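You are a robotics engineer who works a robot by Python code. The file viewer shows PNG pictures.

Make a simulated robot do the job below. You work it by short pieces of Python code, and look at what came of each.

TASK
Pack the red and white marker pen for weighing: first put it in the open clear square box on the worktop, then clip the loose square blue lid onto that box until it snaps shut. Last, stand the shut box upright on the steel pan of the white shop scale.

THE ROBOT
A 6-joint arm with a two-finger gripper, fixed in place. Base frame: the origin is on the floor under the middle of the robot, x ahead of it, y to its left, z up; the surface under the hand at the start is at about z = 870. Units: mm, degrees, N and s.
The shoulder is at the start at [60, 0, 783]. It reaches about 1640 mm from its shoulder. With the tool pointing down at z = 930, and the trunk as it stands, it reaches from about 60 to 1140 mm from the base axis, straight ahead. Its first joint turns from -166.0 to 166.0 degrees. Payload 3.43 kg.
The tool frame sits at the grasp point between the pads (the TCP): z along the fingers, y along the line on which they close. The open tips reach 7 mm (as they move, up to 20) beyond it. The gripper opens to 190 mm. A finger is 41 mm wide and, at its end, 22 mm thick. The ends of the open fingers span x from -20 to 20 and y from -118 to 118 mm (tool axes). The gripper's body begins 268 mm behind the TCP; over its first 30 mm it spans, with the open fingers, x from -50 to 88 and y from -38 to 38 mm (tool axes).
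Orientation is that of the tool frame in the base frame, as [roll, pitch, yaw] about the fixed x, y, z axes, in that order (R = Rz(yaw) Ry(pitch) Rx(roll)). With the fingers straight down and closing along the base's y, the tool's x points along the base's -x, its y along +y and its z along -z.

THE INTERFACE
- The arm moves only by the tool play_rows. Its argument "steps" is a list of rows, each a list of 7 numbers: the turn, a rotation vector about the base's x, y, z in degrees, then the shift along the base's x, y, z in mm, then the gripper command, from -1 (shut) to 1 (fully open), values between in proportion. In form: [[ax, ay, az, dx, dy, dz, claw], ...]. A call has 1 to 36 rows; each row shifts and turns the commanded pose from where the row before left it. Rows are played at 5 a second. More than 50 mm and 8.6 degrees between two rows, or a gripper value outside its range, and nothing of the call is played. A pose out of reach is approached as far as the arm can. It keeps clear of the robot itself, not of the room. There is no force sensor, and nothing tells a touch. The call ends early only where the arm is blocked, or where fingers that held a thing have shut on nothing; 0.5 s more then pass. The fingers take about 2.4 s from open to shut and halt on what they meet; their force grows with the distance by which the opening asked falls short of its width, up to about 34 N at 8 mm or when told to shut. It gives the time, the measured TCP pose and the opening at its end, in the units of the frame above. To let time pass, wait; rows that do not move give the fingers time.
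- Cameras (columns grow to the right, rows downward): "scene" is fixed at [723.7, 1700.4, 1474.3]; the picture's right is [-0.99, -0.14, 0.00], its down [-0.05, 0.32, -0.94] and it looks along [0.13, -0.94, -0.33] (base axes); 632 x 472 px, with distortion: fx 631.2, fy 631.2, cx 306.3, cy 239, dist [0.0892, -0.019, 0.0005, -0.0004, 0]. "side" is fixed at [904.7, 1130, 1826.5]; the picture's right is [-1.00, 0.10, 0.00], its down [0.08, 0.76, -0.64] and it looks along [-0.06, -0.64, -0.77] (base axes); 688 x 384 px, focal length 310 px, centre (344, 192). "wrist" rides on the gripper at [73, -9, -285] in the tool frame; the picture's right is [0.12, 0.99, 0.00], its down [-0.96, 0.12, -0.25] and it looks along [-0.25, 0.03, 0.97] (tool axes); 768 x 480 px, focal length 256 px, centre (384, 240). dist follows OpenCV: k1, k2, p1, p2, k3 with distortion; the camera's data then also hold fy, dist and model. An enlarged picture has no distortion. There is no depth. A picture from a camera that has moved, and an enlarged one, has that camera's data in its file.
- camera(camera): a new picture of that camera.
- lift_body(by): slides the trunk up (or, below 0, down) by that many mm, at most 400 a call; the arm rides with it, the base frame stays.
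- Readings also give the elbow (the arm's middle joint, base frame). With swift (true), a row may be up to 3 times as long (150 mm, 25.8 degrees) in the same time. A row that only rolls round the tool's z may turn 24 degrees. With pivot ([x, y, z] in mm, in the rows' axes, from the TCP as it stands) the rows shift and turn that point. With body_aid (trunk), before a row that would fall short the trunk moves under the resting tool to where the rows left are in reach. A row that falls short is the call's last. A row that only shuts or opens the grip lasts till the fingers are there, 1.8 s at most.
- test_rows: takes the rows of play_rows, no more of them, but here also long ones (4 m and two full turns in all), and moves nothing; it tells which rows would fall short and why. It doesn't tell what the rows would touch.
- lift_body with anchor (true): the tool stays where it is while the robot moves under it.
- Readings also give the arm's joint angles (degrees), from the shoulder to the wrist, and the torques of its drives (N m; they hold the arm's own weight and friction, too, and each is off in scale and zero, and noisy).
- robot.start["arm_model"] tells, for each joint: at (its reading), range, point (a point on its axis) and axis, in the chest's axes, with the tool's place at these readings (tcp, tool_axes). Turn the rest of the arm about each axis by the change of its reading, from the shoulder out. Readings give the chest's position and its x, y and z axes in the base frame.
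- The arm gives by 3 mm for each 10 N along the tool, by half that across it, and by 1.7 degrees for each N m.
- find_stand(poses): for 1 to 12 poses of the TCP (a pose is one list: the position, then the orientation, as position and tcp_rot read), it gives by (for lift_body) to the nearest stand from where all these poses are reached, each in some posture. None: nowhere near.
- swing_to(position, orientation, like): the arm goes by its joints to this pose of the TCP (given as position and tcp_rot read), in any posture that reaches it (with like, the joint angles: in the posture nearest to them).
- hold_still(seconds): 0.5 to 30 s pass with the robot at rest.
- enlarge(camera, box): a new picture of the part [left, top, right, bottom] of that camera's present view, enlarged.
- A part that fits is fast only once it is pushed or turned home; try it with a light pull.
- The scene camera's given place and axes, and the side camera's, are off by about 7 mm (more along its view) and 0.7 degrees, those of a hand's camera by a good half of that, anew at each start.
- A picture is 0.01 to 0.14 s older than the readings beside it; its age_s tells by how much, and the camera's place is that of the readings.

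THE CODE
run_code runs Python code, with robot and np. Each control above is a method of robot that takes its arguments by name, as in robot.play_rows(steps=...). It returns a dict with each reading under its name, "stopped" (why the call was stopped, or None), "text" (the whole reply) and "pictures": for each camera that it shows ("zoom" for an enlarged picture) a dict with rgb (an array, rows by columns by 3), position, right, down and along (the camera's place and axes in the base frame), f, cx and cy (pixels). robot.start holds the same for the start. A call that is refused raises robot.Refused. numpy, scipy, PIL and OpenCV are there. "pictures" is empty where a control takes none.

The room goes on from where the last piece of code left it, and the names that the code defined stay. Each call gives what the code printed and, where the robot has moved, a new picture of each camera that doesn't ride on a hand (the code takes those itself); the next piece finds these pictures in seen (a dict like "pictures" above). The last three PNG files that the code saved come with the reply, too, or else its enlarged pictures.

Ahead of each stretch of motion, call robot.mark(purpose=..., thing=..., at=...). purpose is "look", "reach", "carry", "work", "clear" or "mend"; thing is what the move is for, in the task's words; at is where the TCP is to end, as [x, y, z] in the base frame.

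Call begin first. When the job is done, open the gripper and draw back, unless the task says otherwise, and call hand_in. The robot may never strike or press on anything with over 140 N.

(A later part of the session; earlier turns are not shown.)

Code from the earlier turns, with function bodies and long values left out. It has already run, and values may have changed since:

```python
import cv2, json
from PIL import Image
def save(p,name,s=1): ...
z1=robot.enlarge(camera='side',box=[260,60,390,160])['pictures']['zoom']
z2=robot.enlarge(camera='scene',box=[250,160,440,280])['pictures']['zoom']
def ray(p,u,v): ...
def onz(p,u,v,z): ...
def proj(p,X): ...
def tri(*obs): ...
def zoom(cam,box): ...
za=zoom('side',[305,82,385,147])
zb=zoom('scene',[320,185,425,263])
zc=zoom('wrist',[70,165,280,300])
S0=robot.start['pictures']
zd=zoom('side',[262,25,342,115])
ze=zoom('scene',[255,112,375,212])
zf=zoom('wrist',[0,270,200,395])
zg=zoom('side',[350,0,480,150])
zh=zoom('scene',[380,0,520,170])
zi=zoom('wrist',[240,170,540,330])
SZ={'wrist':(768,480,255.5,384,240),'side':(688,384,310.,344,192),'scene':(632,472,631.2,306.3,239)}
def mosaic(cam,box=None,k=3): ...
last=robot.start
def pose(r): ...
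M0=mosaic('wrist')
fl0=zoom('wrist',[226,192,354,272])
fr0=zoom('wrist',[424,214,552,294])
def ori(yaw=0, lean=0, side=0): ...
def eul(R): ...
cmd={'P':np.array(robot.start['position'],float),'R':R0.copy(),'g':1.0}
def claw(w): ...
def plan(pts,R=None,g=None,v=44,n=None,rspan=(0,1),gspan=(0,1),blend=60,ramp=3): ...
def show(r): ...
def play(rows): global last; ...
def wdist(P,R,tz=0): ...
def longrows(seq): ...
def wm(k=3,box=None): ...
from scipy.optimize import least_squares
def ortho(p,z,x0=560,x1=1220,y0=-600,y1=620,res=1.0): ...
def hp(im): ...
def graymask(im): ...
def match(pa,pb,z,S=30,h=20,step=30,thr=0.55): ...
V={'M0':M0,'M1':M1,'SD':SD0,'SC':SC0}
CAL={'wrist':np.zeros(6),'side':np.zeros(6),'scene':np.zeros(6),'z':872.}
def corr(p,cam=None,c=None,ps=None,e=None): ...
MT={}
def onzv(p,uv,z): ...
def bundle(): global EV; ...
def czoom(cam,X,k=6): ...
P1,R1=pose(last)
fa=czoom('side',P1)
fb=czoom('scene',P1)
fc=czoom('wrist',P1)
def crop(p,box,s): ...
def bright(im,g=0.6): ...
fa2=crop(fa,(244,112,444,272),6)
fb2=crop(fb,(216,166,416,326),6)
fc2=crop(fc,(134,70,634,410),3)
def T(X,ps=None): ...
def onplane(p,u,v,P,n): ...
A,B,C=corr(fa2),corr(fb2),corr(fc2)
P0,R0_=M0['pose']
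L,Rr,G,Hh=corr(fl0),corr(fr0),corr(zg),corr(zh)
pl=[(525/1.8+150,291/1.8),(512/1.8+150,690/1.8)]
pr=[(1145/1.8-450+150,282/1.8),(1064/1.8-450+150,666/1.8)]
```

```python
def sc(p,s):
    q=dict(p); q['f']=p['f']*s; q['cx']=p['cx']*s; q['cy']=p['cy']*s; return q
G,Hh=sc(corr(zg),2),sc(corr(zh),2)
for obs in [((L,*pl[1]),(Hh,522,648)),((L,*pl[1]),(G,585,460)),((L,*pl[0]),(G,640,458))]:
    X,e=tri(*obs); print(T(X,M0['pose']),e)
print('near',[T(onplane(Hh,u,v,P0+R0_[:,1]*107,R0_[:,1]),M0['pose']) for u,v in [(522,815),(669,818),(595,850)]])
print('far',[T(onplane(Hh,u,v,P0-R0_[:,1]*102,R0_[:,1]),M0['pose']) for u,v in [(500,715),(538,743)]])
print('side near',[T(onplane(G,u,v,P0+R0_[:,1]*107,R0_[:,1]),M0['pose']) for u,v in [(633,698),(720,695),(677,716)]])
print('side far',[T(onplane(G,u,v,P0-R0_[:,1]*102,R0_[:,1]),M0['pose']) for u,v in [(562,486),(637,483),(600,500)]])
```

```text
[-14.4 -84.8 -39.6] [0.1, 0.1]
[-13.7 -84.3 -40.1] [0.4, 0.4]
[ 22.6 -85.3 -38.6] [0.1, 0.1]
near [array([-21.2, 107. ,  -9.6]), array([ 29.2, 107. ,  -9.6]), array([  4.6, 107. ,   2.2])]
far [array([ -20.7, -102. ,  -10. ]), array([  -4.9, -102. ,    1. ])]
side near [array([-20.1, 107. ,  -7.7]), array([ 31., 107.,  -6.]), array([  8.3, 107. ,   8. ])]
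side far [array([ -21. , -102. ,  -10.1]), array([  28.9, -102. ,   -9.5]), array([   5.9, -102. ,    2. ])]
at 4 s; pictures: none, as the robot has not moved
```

```python
FING=[(fc2,[(368,238),(308,872),(1403,355),(1308,988)],[(18.5,-28.7,-27.5),(-18.5,-28.7,-27.5),(18.5,28.7,-27.5),(-18.5,28.7,-27.5)]),
      (fl0,pl,[(18.5,-87.6,-34.2),(-18.5,-87.6,-34.2)]),(fr0,pr,[(18.5,87.6,-34.2),(-18.5,87.6,-34.2)]),
      (fb2,[(880,195),(948,18)],[(18.5,28.7,-27.5),(18.5,-28.7,-27.5)]),(zh,[(261,324)],[(-18.5,-87.6,-34.2)])]
def bundle():
    global EV
    wk=[k for k in V if V[k]['cam']=='wrist']
    def res(x):
        C={'wrist':x[:6],'side':x[6:12],'scene':x[12:18]}; z=x[18]
        E={k:x[19+6*i:25+6*i] for i,k in enumerate(wk)}
        Q={k:corr(v,c=C[v['cam']],e=E.get(k)) for k,v in V.items()}
        o=[]
        for (a,b),m in MT.items():
            if len(m)==0: continue
            X=onzv(Q[a],m[:,:2],z); o.append((proj(Q[b],X)-m[:,2:]).ravel()/1.0)
        for p,uv,Xt in FING:
            q=corr(p,c=C[p['cam']]); P,R=p['pose']
            for (u,v),xt in zip(uv,Xt):
                oo,d=ray(q,u,v); o.append(np.cross(P+R@np.array(xt)-oo,d)/0.5)
        o+= [x[:3]/6,x[3:6]/0.4,x[6:9]/8,x[9:12]/0.7,x[12:15]/8,x[15:18]/0.7,[(z-870)/6]]
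        for k in wk: o+=[E[k][:3]/0.4,E[k][3:]/0.06]
        return np.concatenate(o)
    x0=np.r_[CAL['wrist'],CAL['side'],CAL['scene'],CAL['z'],np.zeros(6*len(wk))]
    s=least_squares(res,x0,loss='soft_l1',f_scale=2.0); x=s.x
    sd=np.sqrt(np.diag(np.linalg.inv(s.jac.T@s.jac)))
    CAL.update(wrist=x[:6],side=x[6:12],scene=x[12:18],z=x[18]); EV={k:x[19+6*i:25+6*i] for i,k in enumerate(wk)}
    with np.printoptions(precision=2):
        print('rms',np.sqrt(np.mean(s.fun**2)),'med',np.median(abs(s.fun))); print(CAL); print('sd',sd[:19]); print(EV)
bundle()
def cv_(k): return corr(V[k],e=EV.get(k))
W1=sc(cv_('M1'),.75); D,E_,F=sc(corr(zd),2),sc(corr(ze),2),sc(corr(zf,e=EV['M0']),2)
print('nozzle',tri((W1,413,578),(D,641,157),(E_,649,147)))
print('cap end',tri((W1,697,474),(D,654,573),(E_,586,848),(F,853,328)))
print('ring',tri((D,577,578),(E_,451,845),(F,877,452)))
print('back end',tri((D,435,589),(E_,211,841),(F,919,657)))
print('bottle base near',onz(W1,667,440,880))
def grid(im,x0,y0,res,step=20):
    im=im.copy()
    for x in range(int(np.ceil(x0/step))*step,int(x0+im.shape[0]*res),step):
        i=int(round((x-x0)/res)); cv2.line(im,(0,i),(12,i),(255,255,0),1); cv2.putText(im,str(x),(14,i+4),0,0.4,(255,255,0),1)
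        for y in range(int(np.ceil(y0/step))*step,int(y0+im.shape[1]*res),step):
            cv2.circle(im,(int(round((y-y0)/res)),i),1,(255,255,0),-1)
    for y in range(int(np.ceil(y0/step))*step,int(y0+im.shape[1]*res),step):
        j=int(round((y-y0)/res)); cv2.putText(im,str(y),(j-14,12),0,0.4,(255,255,0),1)
    return im
def og(p,z,x0,x1,y0,y1,res=0.25): return grid(ortho(p,z,x0,x1,y0,y1,res),x0,y0,res)
save(np.hstack([og(cv_('M1'),935,720,920,-120,90),og(cv_('SD'),935,720,920,-120,90)]),'a.png')
```

```text
rms 0.3427561165053306 med 0.04956078284232035
{'wrist': array([-6.02, -3.73,  8.87,  0.05,  0.49,  0.19]), 'side': array([-0.17, -3.39, -2.21,  0.33,  0.22,  0.26]), 'scene': array([ 5.18,  0.21, -1.55,  0.18, -0.25, -0.09]), 'z': np.float64(871.3539894126793)}
sd [0.29 0.29 0.41 0.04 0.05 0.06 1.11 0.95 0.78 0.02 0.02 0.05 1.48 1.48
 0.51 0.01 0.01 0.05 0.43]
{'M0': array([-0.31, -0.11,  0.19,  0.02, -0.03, -0.01]), 'M1': array([ 0.5 ,  0.14, -0.06, -0.02,  0.03, -0.01])}
nozzle (array([ 987.6, -386.6, 1129.9]), [0.1, 0.1, 0.1])
cap end (array([1008.2, -364.2,  881. ]), [0.9, 0.5, 0.8, 0.4])
ring (array([1056.3, -361.2,  881.6]), [0.8, 0.9, 0.9])
back end (array([1144.3, -360.3,  879.6]), [0.3, 0.3, 0.1])
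bottle base near [ 985.5 -389.3  880. ]
at 4 s; pictures: a.png
```

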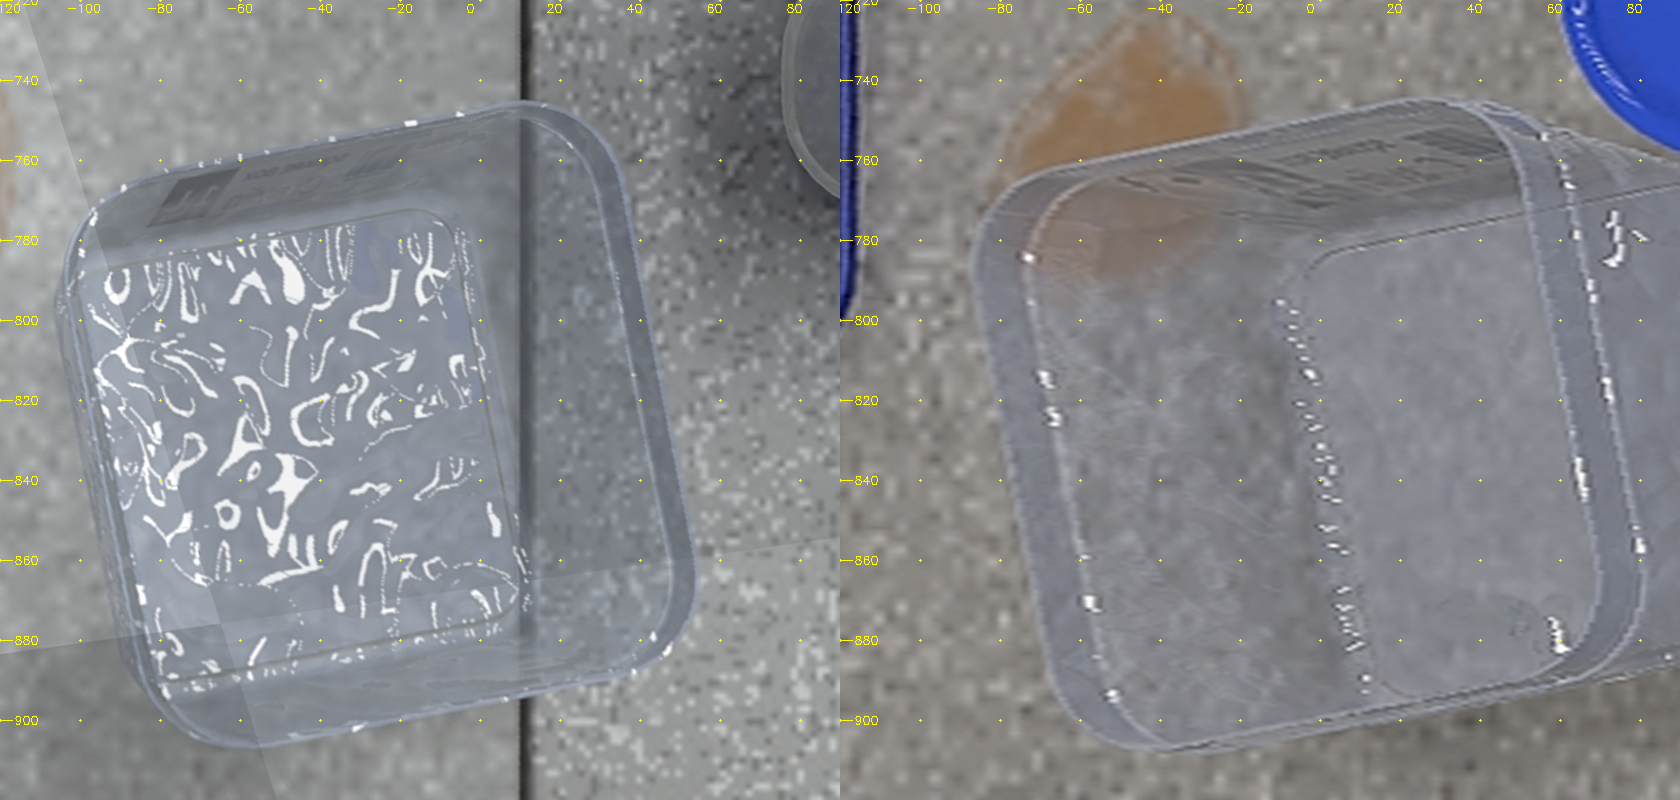

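```python
print('bottle top',tri((W1,340,585),(D,638,122),(E_,655,105)))
rows=plan([[1076,-362,945],[1076,-362,894.5]],ori(1.6,2,3),claw(42),v=36,rspan=(0,0.85),gspan=(0,0.5),blend=35,ramp=4)
t=robot.test_rows(steps=rows)['text']; print(len(rows),t)
if 'every row' in t:
    robot.mark(purpose='reach',thing='red and white marker pen',at=[1076,-362,894.5])
    r=play(rows)
    M2=wm(); save(M2,'m2.png',0.6)
    a=czoom('scene',cmd['P']); save(a,'a.png',1.5)
    b=czoom('wrist',cmd['P'],4); save(b,'b.png',1.3)
```

```text
bottle top (array([ 987.9, -404.2, 1141.7]), [0.1, 0.3, 0.3])
11 every row is in reach
t 6.8 pos [1074.9, -362.2, 894.6] rot [-176.9, 2.0, -178.4] w 43.0 stopped None
  q [18.8, 46.6, 0.0, 40.3, -2.2, 90.0, -20.4] tau [-4.42, -85.65, -2.61, -19.94, -0.09, -0.91, 0.43] trunk [-158.0, 82.0]
  cmd [1076.  -362.   894.5] [-177.     2.  -178.3]
at 7 s; pictures: scene, side, m2.png, a.png, b.png
```

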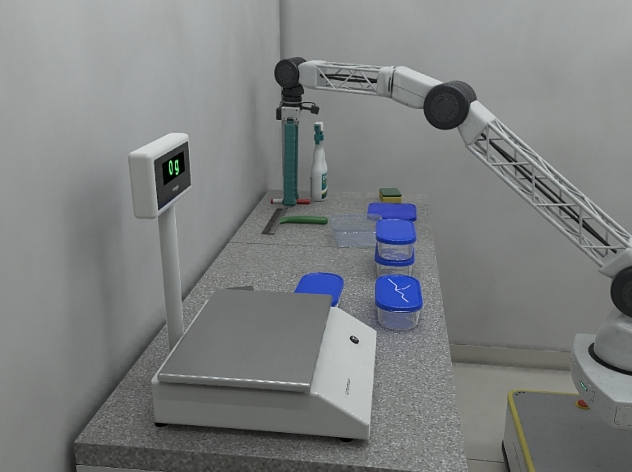

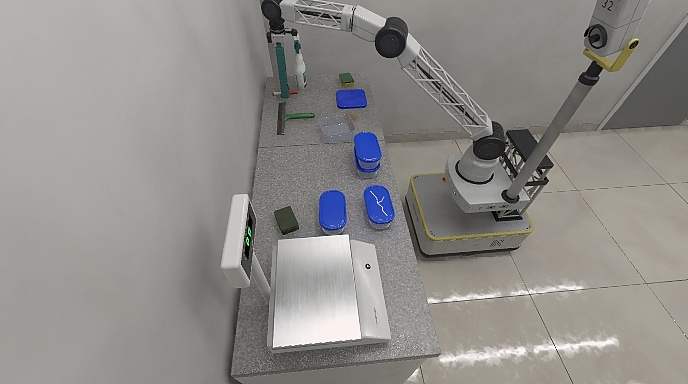

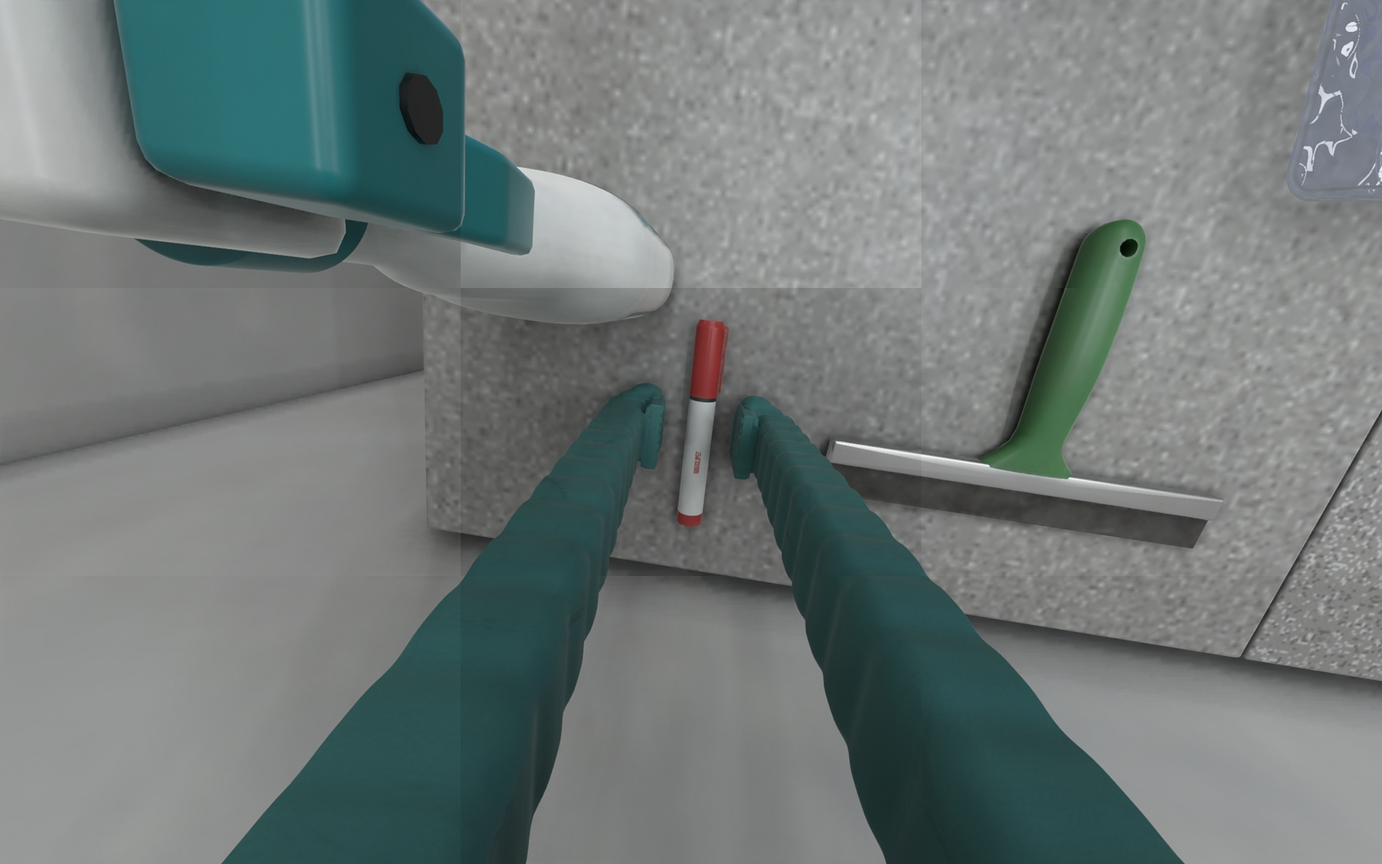

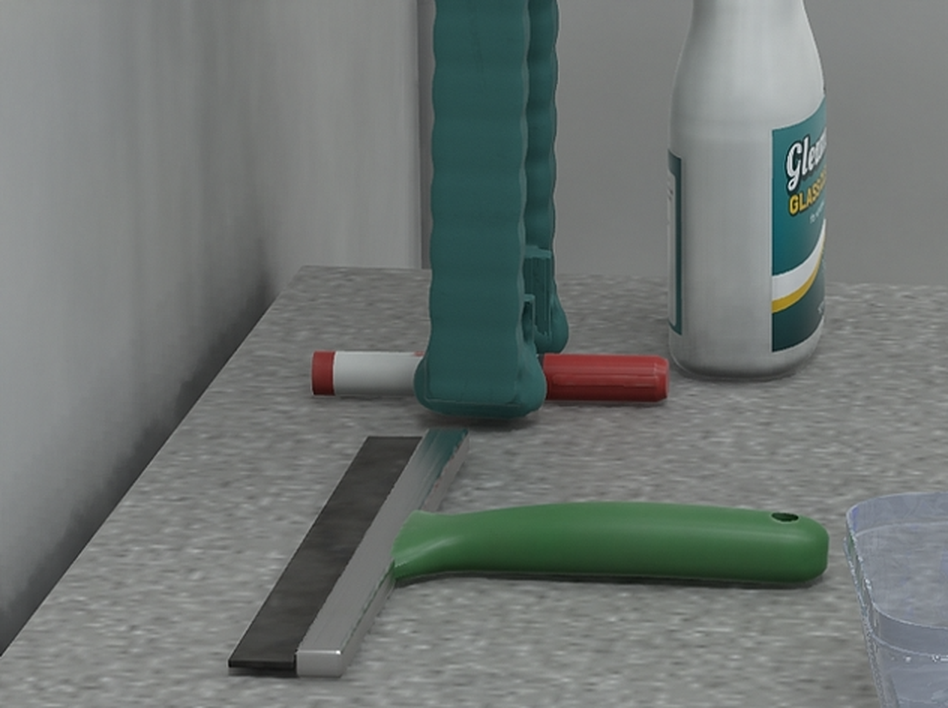

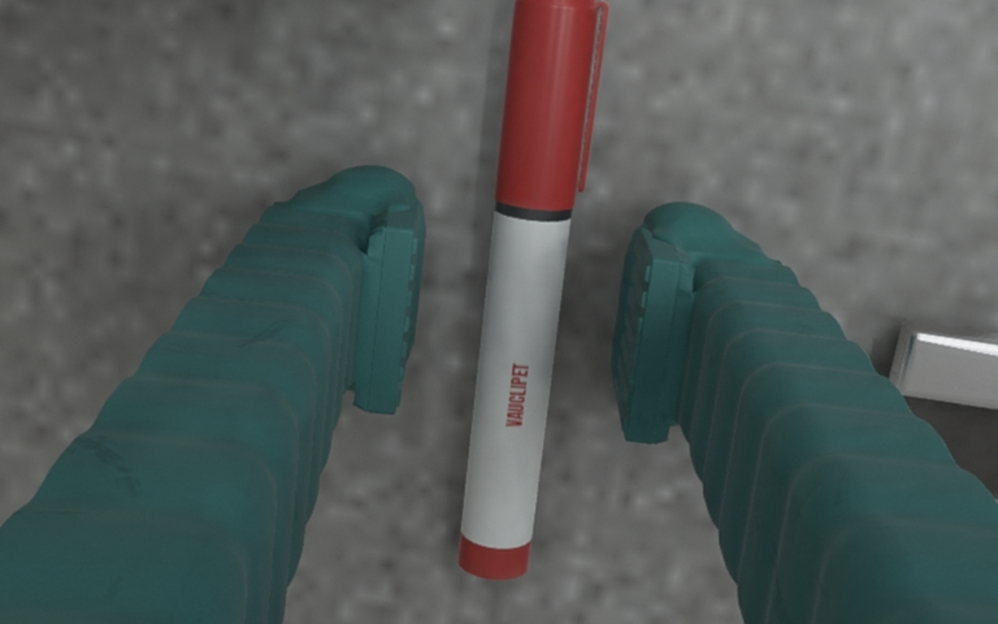

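```python
r=play([[0,0,0,0,0,0,-1]])
b=czoom('wrist',cmd['P'],3); save(b,'b.png',1.3); penpic=b
V['M2']=M2
for a_,b_ in [('M2','M1'),('M2','M0'),('M2','SD')]:
    MT[a_,b_]=match(corr(V[a_]),corr(V[b_]),CAL['z'],S=8); print(a_,b_,len(MT[a_,b_]))
bundle()
def rsq(cx,cy,z,yaw,w,r,n=12,ns=25,w2=None):
    w2=w2 or w; pts=[];nr=[]
    for k in range(4):
        a,b=(w/2,w2/2) if k%2==0 else (w2/2,w/2)
        c,s=np.cos(k*np.pi/2+np.radians(yaw)),np.sin(k*np.pi/2+np.radians(yaw)); Rm=np.array([[c,-s],[s,c]])
        for t in np.linspace(-(b-r),b-r,ns,endpoint=False): pts.append(Rm@[a,t]); nr.append(Rm@[1,0])
        for t in np.linspace(0,np.pi/2,n,endpoint=False): pts.append(Rm@[a-r+r*np.cos(t),b-r+r*np.sin(t)]); nr.append(Rm@[np.cos(t),np.sin(t)])
    pts=np.array(pts)+[cx,cy]; return np.c_[pts,np.full(len(pts),z)]
def overlay(p,curves,s=2,pad=25,dots=True):
    uv=np.vstack([proj(p,c) for c in curves]); lo=np.floor(uv.min(0)-pad).astype(int); hi=np.ceil(uv.max(0)+pad).astype(int)
    q=crop(p,(lo[0],lo[1],hi[0],hi[1]),s); im=q['rgb'].copy()
    for c,col in zip(curves,[(255,0,0),(0,255,0),(255,255,0),(255,0,255),(0,255,255)]*3):
        for u,v in proj(q,c): cv2.circle(im,(int((u-.5)*16),int((v-.5)*16)),18,col,-1,cv2.LINE_AA,4)
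    return im
def hcat(ims):
    H=max(i.shape[0] for i in ims); return np.hstack([np.pad(i,((0,H-i.shape[0]),(0,4),(0,0))) for i in ims])
bx=[825.3,-20.7,925.3,10.8,146,25]
cur=[rsq(*bx),rsq(bx[0],bx[1],873,bx[3],119,13)]
save(hcat([overlay(cv_('M1'),cur,2),overlay(corr(za),cur,4,12)]),'a.png')
save(hcat([overlay(corr(zb),cur,3,10),overlay(corr(zc,e=EV['M0']),cur,3,10)]),'c.png')
```

```text
t 8.1 pos [1076.2, -362.1, 893.4] rot [-176.9, 2.0, -178.4] w 14.3 stopped None
  q [18.8, 46.6, 0.0, 40.5, -2.2, 89.9, -20.4] tau [-3.93, -86.19, -2.46, -20.92, -0.07, -0.92, 0.32] trunk [-158.0, 82.0]
  cmd [1076.  -362.   894.5] [-177.     2.  -178.3]
M2 M1 68
M2 M0 55
M2 SD 88
rms 0.32414804231988503 med 0.049134907973666486
{'wrist': array([-6.06, -3.66,  8.86,  0.06,  0.49,  0.22]), 'side': array([ 0.52, -3.15, -1.91,  0.34,  0.22,  0.23]), 'scene': array([ 6.08,  0.79, -1.44,  0.18, -0.25, -0.13]), 'z': np.float64(871.205526981949)}
sd [0.27 0.26 0.37 0.04 0.04 0.05 0.98 0.84 0.71 0.01 0.02 0.04 1.28 1.27
 0.5  0.01 0.01 0.04 0.38]
{'M0': array([-0.29, -0.07,  0.26,  0.03, -0.04, -0.01]), 'M1': array([ 0.38, -0.16, -0.06, -0.01,  0.03, -0.01]), 'M2': array([ 0.13,  0.28, -0.05, -0.01,  0.  ,  0.  ])}
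at 8 s; pictures: scene, side, b.png, a.png, c.png
```

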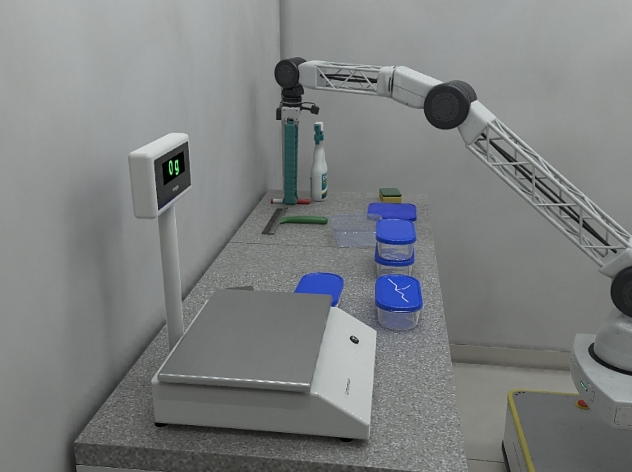

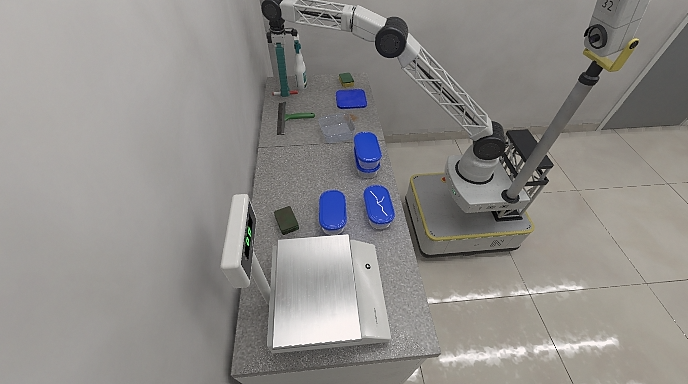

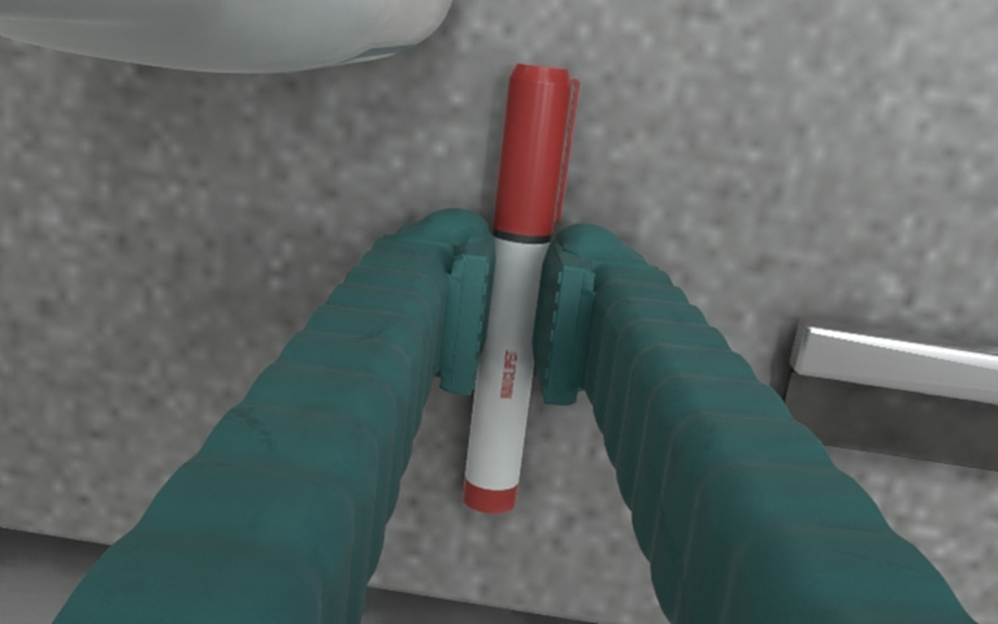

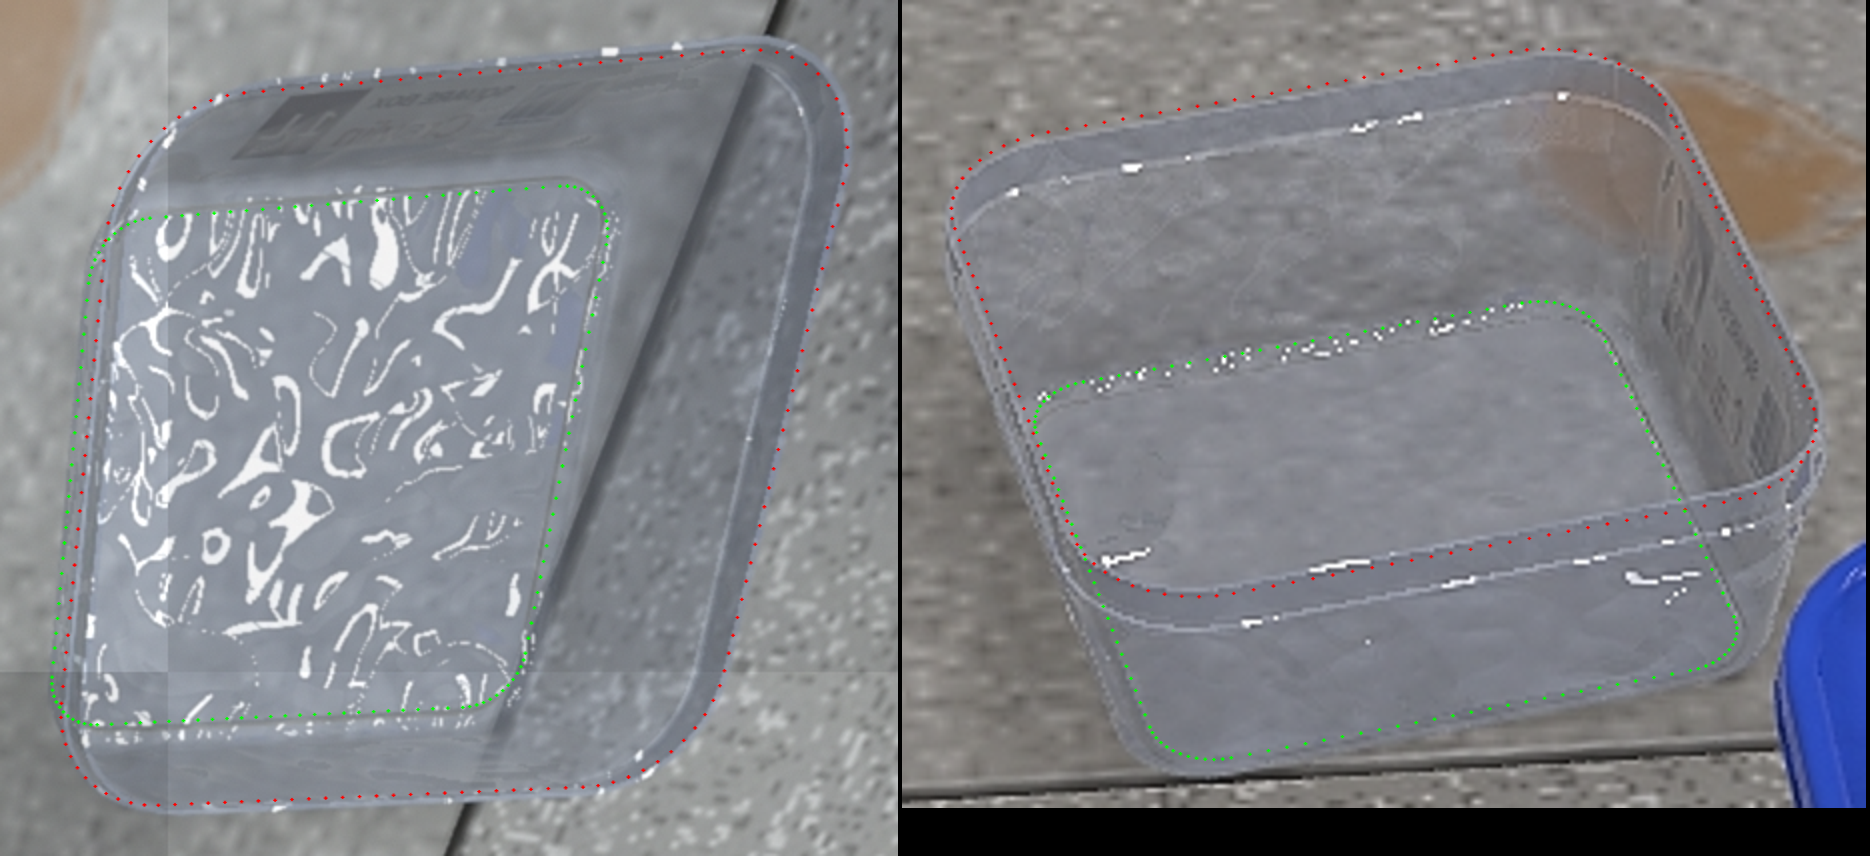

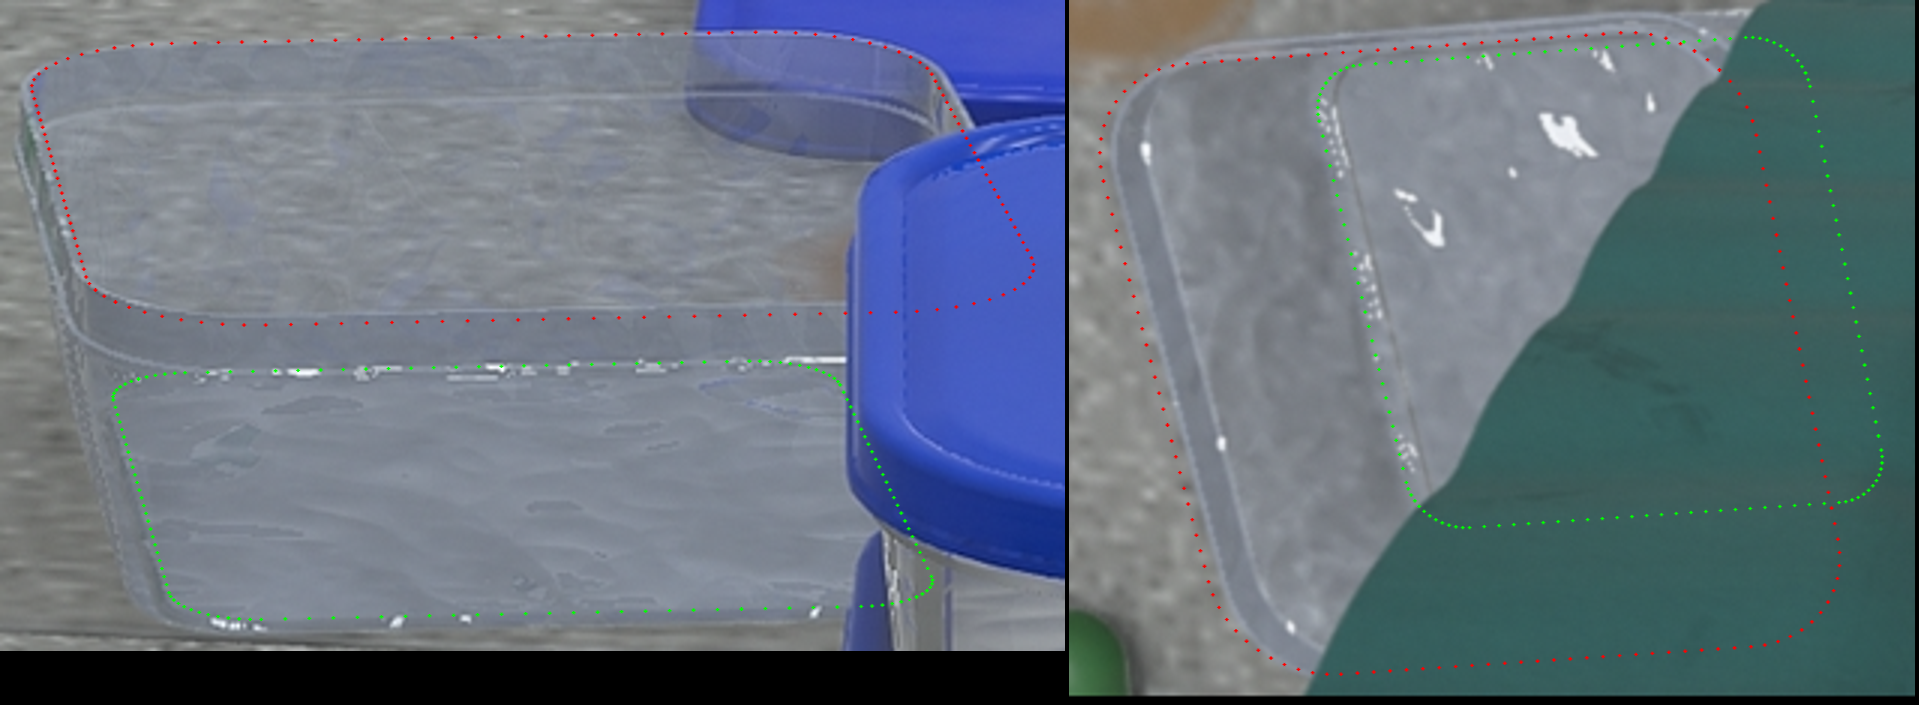

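```python
rows=plan([[1066,-350,965],[825.3,-20.2,1000],[825.3,-20.2,962]],ori(-32.7,2,3),None,v=44,rspan=(0.12,0.9),blend=70,ramp=3)
t=robot.test_rows(steps=rows)['text']; print(len(rows),t)
if 'every row' in t:
    robot.mark(purpose='carry',thing='red and white marker pen',at=[825.3,-20.2,897])
    r=play(rows)
    M3=wm(); save(M3,'m3.png',0.75)
    a=czoom('scene',cmd['P'],5); save(a,'a.png',1.5)
```

```text
14 every row is in reach
t 11.4 pos [825.8, -19.1, 961.6] rot [-176.8, 1.8, 147.3] w 14.3 stopped None
  q [-0.4, 17.3, 0.0, 85.6, -3.6, 77.3, 34.0] tau [-3.56, -53.98, -2.61, -20.51, -0.18, -0.81, 0.2] trunk [-158.0, 82.0]
  cmd [825.3 -20.2 962. ] [-177.     2.   147.4]
at 11 s; pictures: scene, side, m3.png, a.png
```

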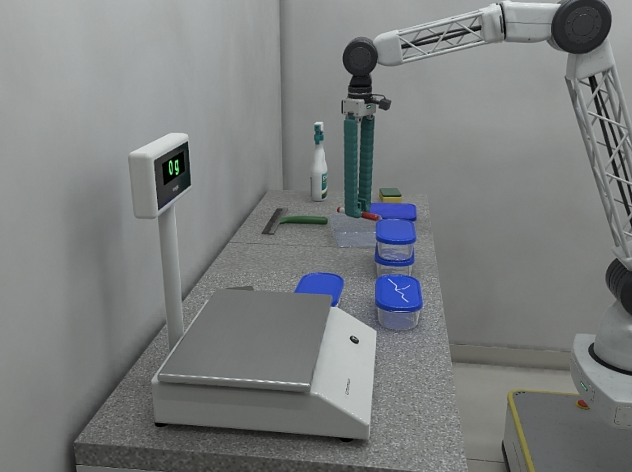

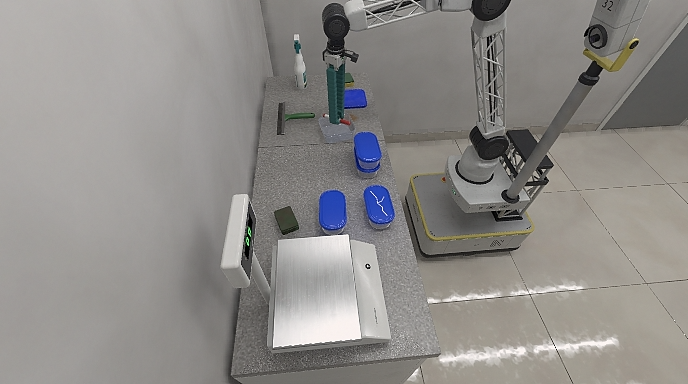

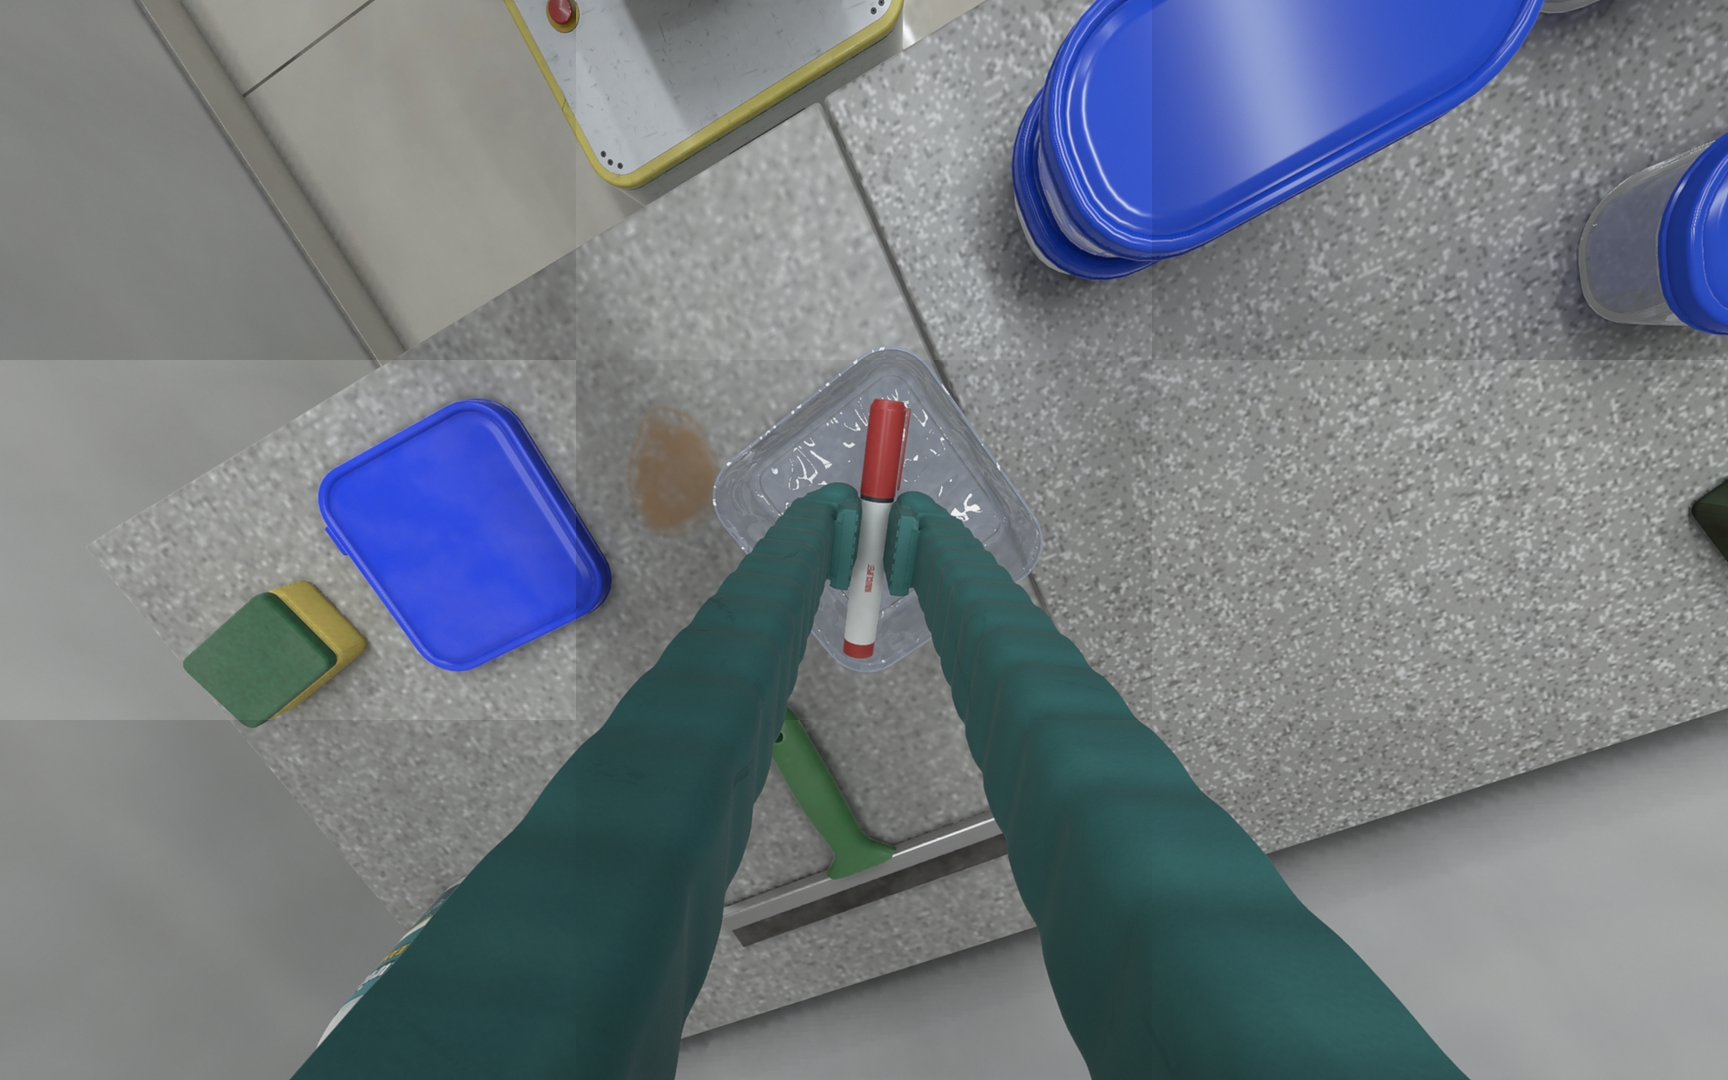

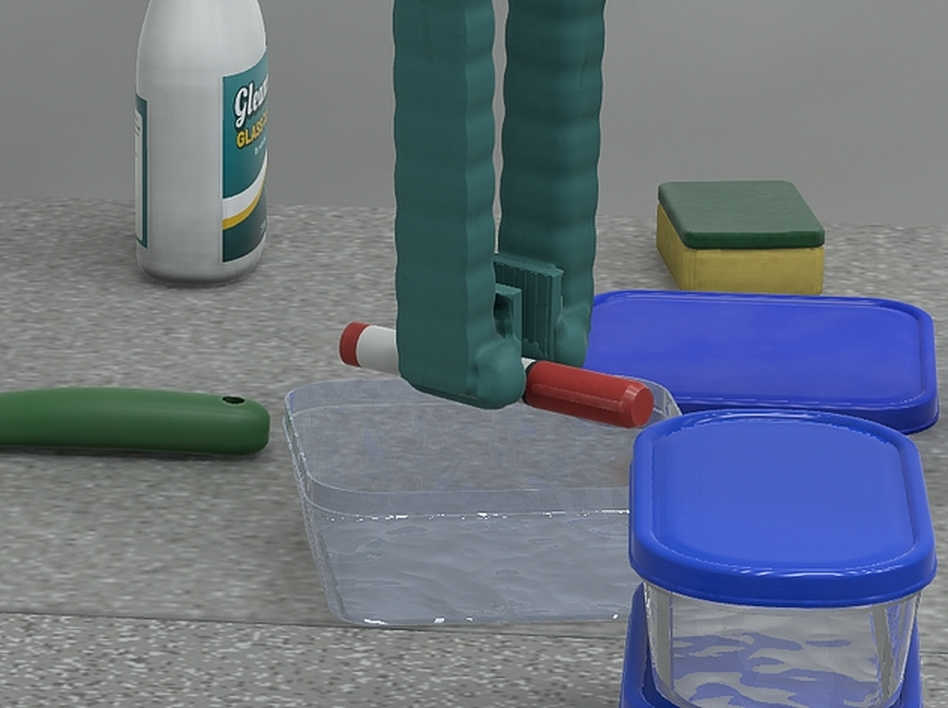

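```python
V['M3']=M3
for a_,b_ in [('M3','M1'),('M3','M0'),('M3','SD'),('M3','M2')]:
    MT[a_,b_]=match(corr(V[a_]),corr(V[b_]),CAL['z'],S=8); print(a_,b_,len(MT[a_,b_]))
bundle()
W3=sc(cv_('M3'),.75); A=sc(corr(a),1.5)
print('cap',tri((W3,891,401),(A,643,404)),'back',tri((W3,858,650),(A,349,343)))
save(hcat([og(cv_('M3'),925.3,725,925,-120,80),og(cv_('M1'),925.3,725,925,-120,80)]),'a.png')
save(hcat([og(cv_('M3'),886,630,830,-380,-180),og(cv_('M0'),886,630,830,-380,-180)]),'b.png')
save(hcat([og(cv_('M1'),886,630,830,-380,-180),og(cv_('SD'),886,630,830,-380,-180)]),'c.png')
```

```text
M3 M1 169
M3 M0 180
M3 SD 190
M3 M2 18
rms 0.2953455818743811 med 0.044627411553165075
{'wrist': array([-6.03, -3.5 ,  8.81,  0.09,  0.48,  0.2 ]), 'side': array([ 0.6 , -2.89, -1.82,  0.34,  0.22,  0.22]), 'scene': array([ 6.16,  1.14, -1.38,  0.18, -0.25, -0.13]), 'z': np.float64(871.1877750755929)}
sd [0.24 0.25 0.36 0.04 0.03 0.05 0.93 0.8  0.66 0.01 0.02 0.04 1.24 1.22
 0.48 0.01 0.01 0.04 0.37]
{'M0': array([-0.33, -0.03,  0.26,  0.07, -0.03, -0.03]), 'M1': array([ 0.31, -0.16, -0.08,  0.02,  0.04, -0.03]), 'M2': array([ 0.09,  0.3 , -0.03,  0.02,  0.01, -0.02]), 'M3': array([ 0.21, -0.05,  0.04, -0.11,  0.02,  0.07])}
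cap (array([768.6,  16.8, 950.7]), [0.4, 0.4]) back (array([882.5, -57. , 947.8]), [1.0, 1.0])
at 11 s; pictures: a.png, b.png, c.png
```

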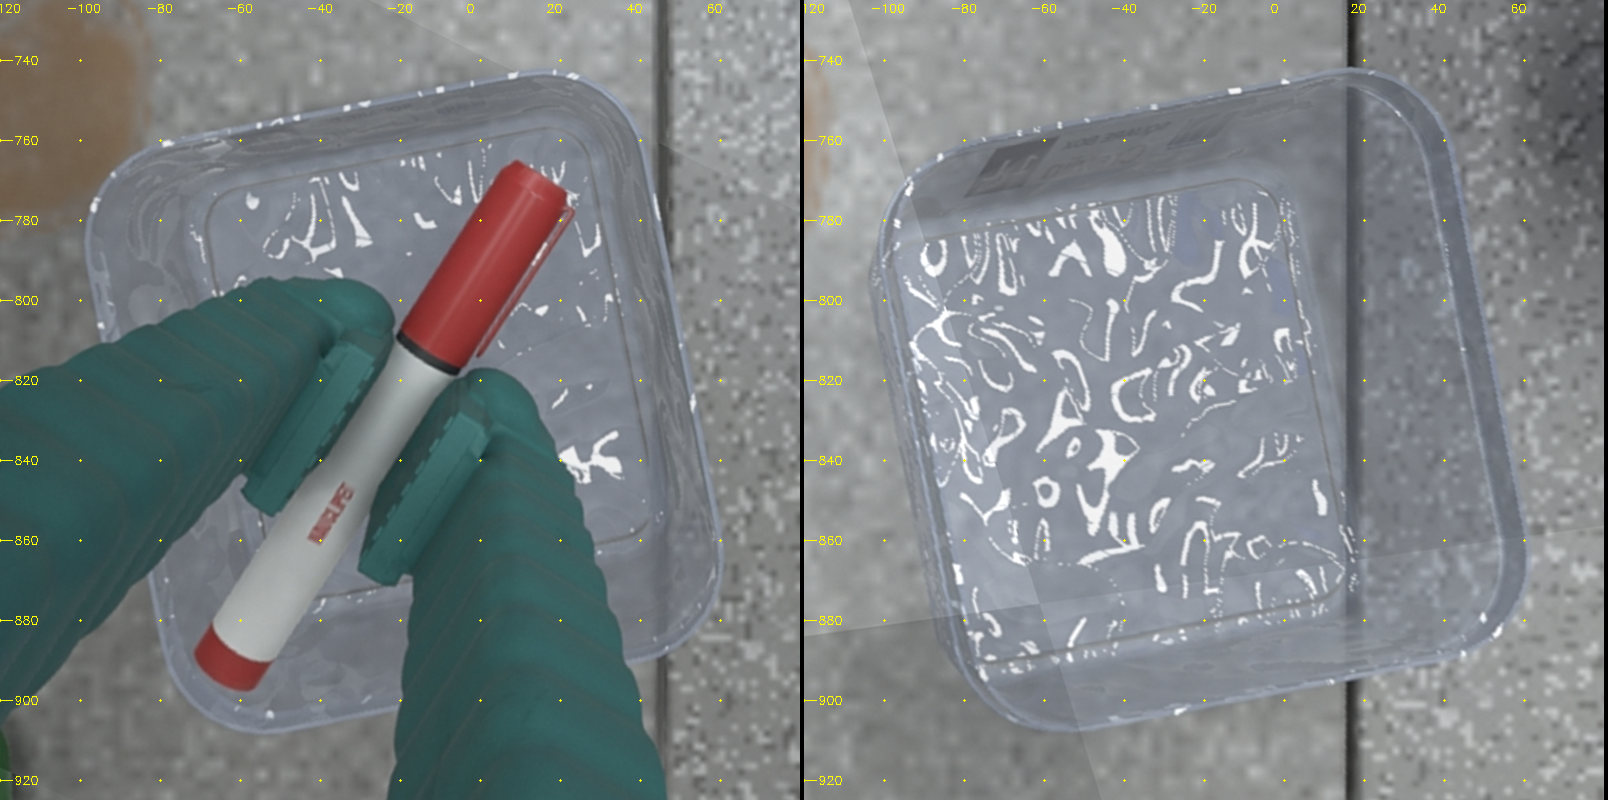

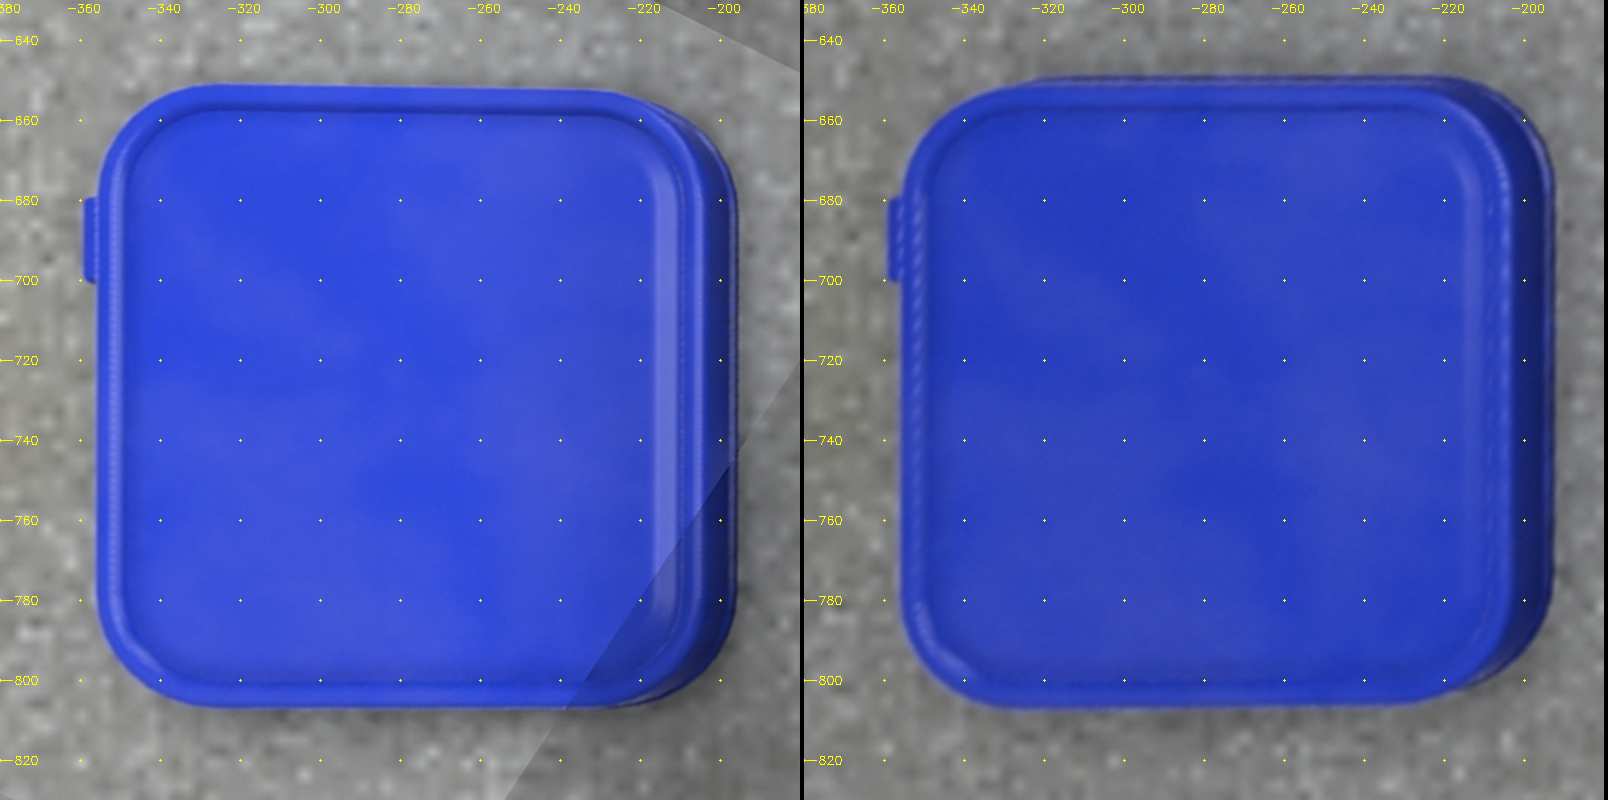

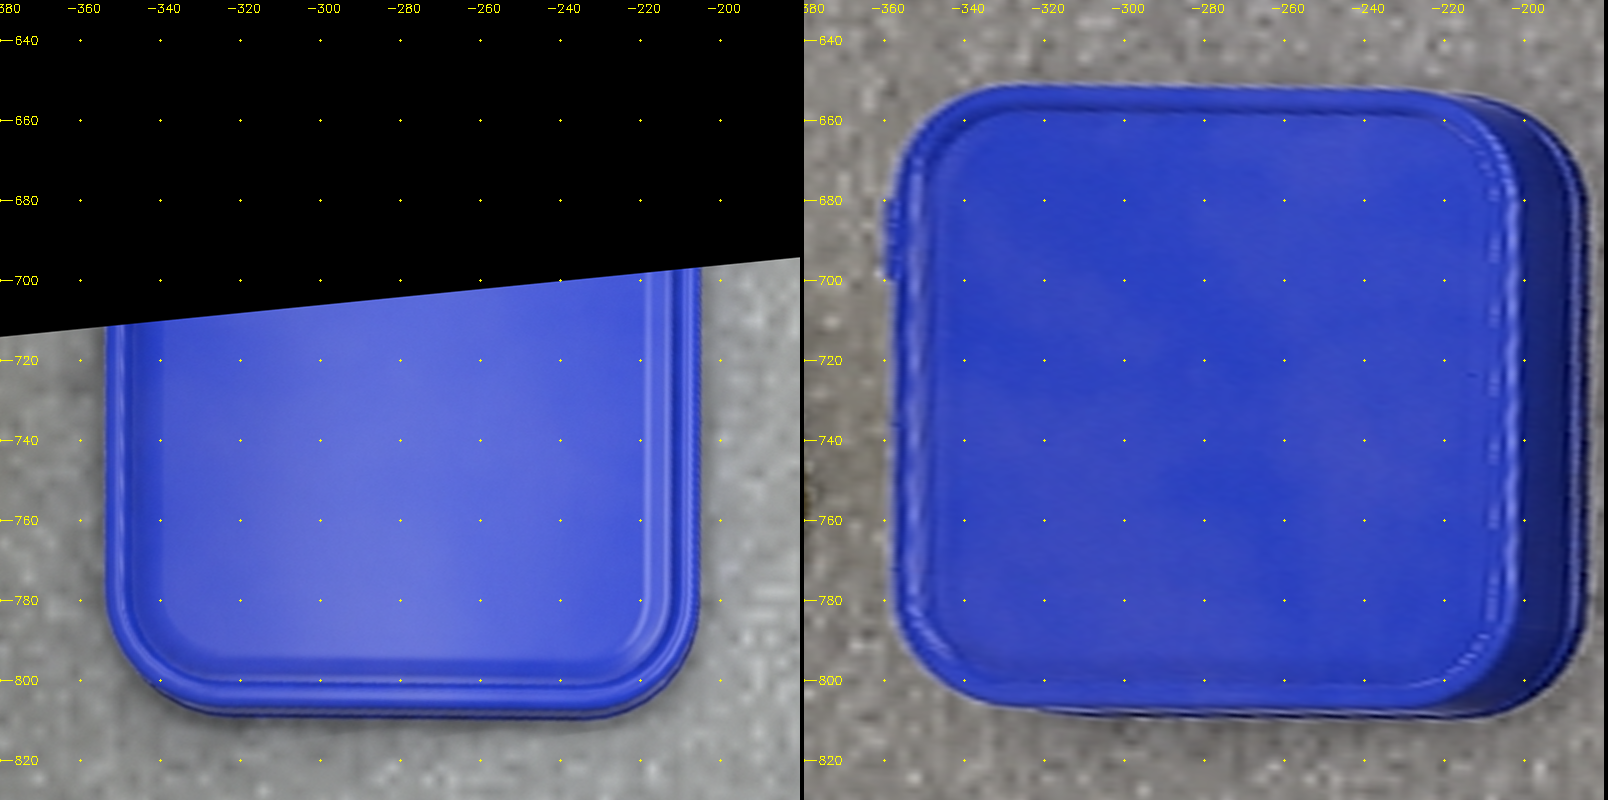

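```python
robot.mark(purpose='carry',thing='red and white marker pen',at=[825.3,-19,897])
r=play(plan([[825.3,-19.0,897]],v=22,ramp=2))
robot.mark(purpose='clear',thing='red and white marker pen',at=[825.3,-19,897])
r=play([[0,0,0,0,0,0,claw(38)]])
b=czoom('wrist',cmd['P'],3); save(b,'b.png',1.3)
a=czoom('scene',cmd['P'],5); save(a,'a.png',1.5)
```

```text
t 12.8 pos [824.3, -19.1, 896.4] rot [-177.2, 2.0, 147.3] w 14.3 stopped None
  q [-0.4, 18.2, 0.0, 91.6, -3.7, 70.1, 34.5] tau [-3.21, -51.74, -1.8, -20.51, 0.06, -1.17, 0.3] trunk [-158.0, 82.0]
  cmd [825.3 -19.  897. ] [-177.     2.   147.4]
t 13.8 pos [825.0, -19.5, 897.2] rot [-177.2, 2.0, 147.3] w 37.8 stopped None
  q [-0.4, 18.2, 0.0, 91.6, -3.7, 70.1, 34.5] tau [-3.72, -54.14, -2.49, -20.77, -0.07, -1.07, 0.25] trunk [-158.0, 82.0]
  cmd [825.3 -19.  897. ] [-177.     2.   147.4]
at 14 s; pictures: scene, side, b.png, a.png
```

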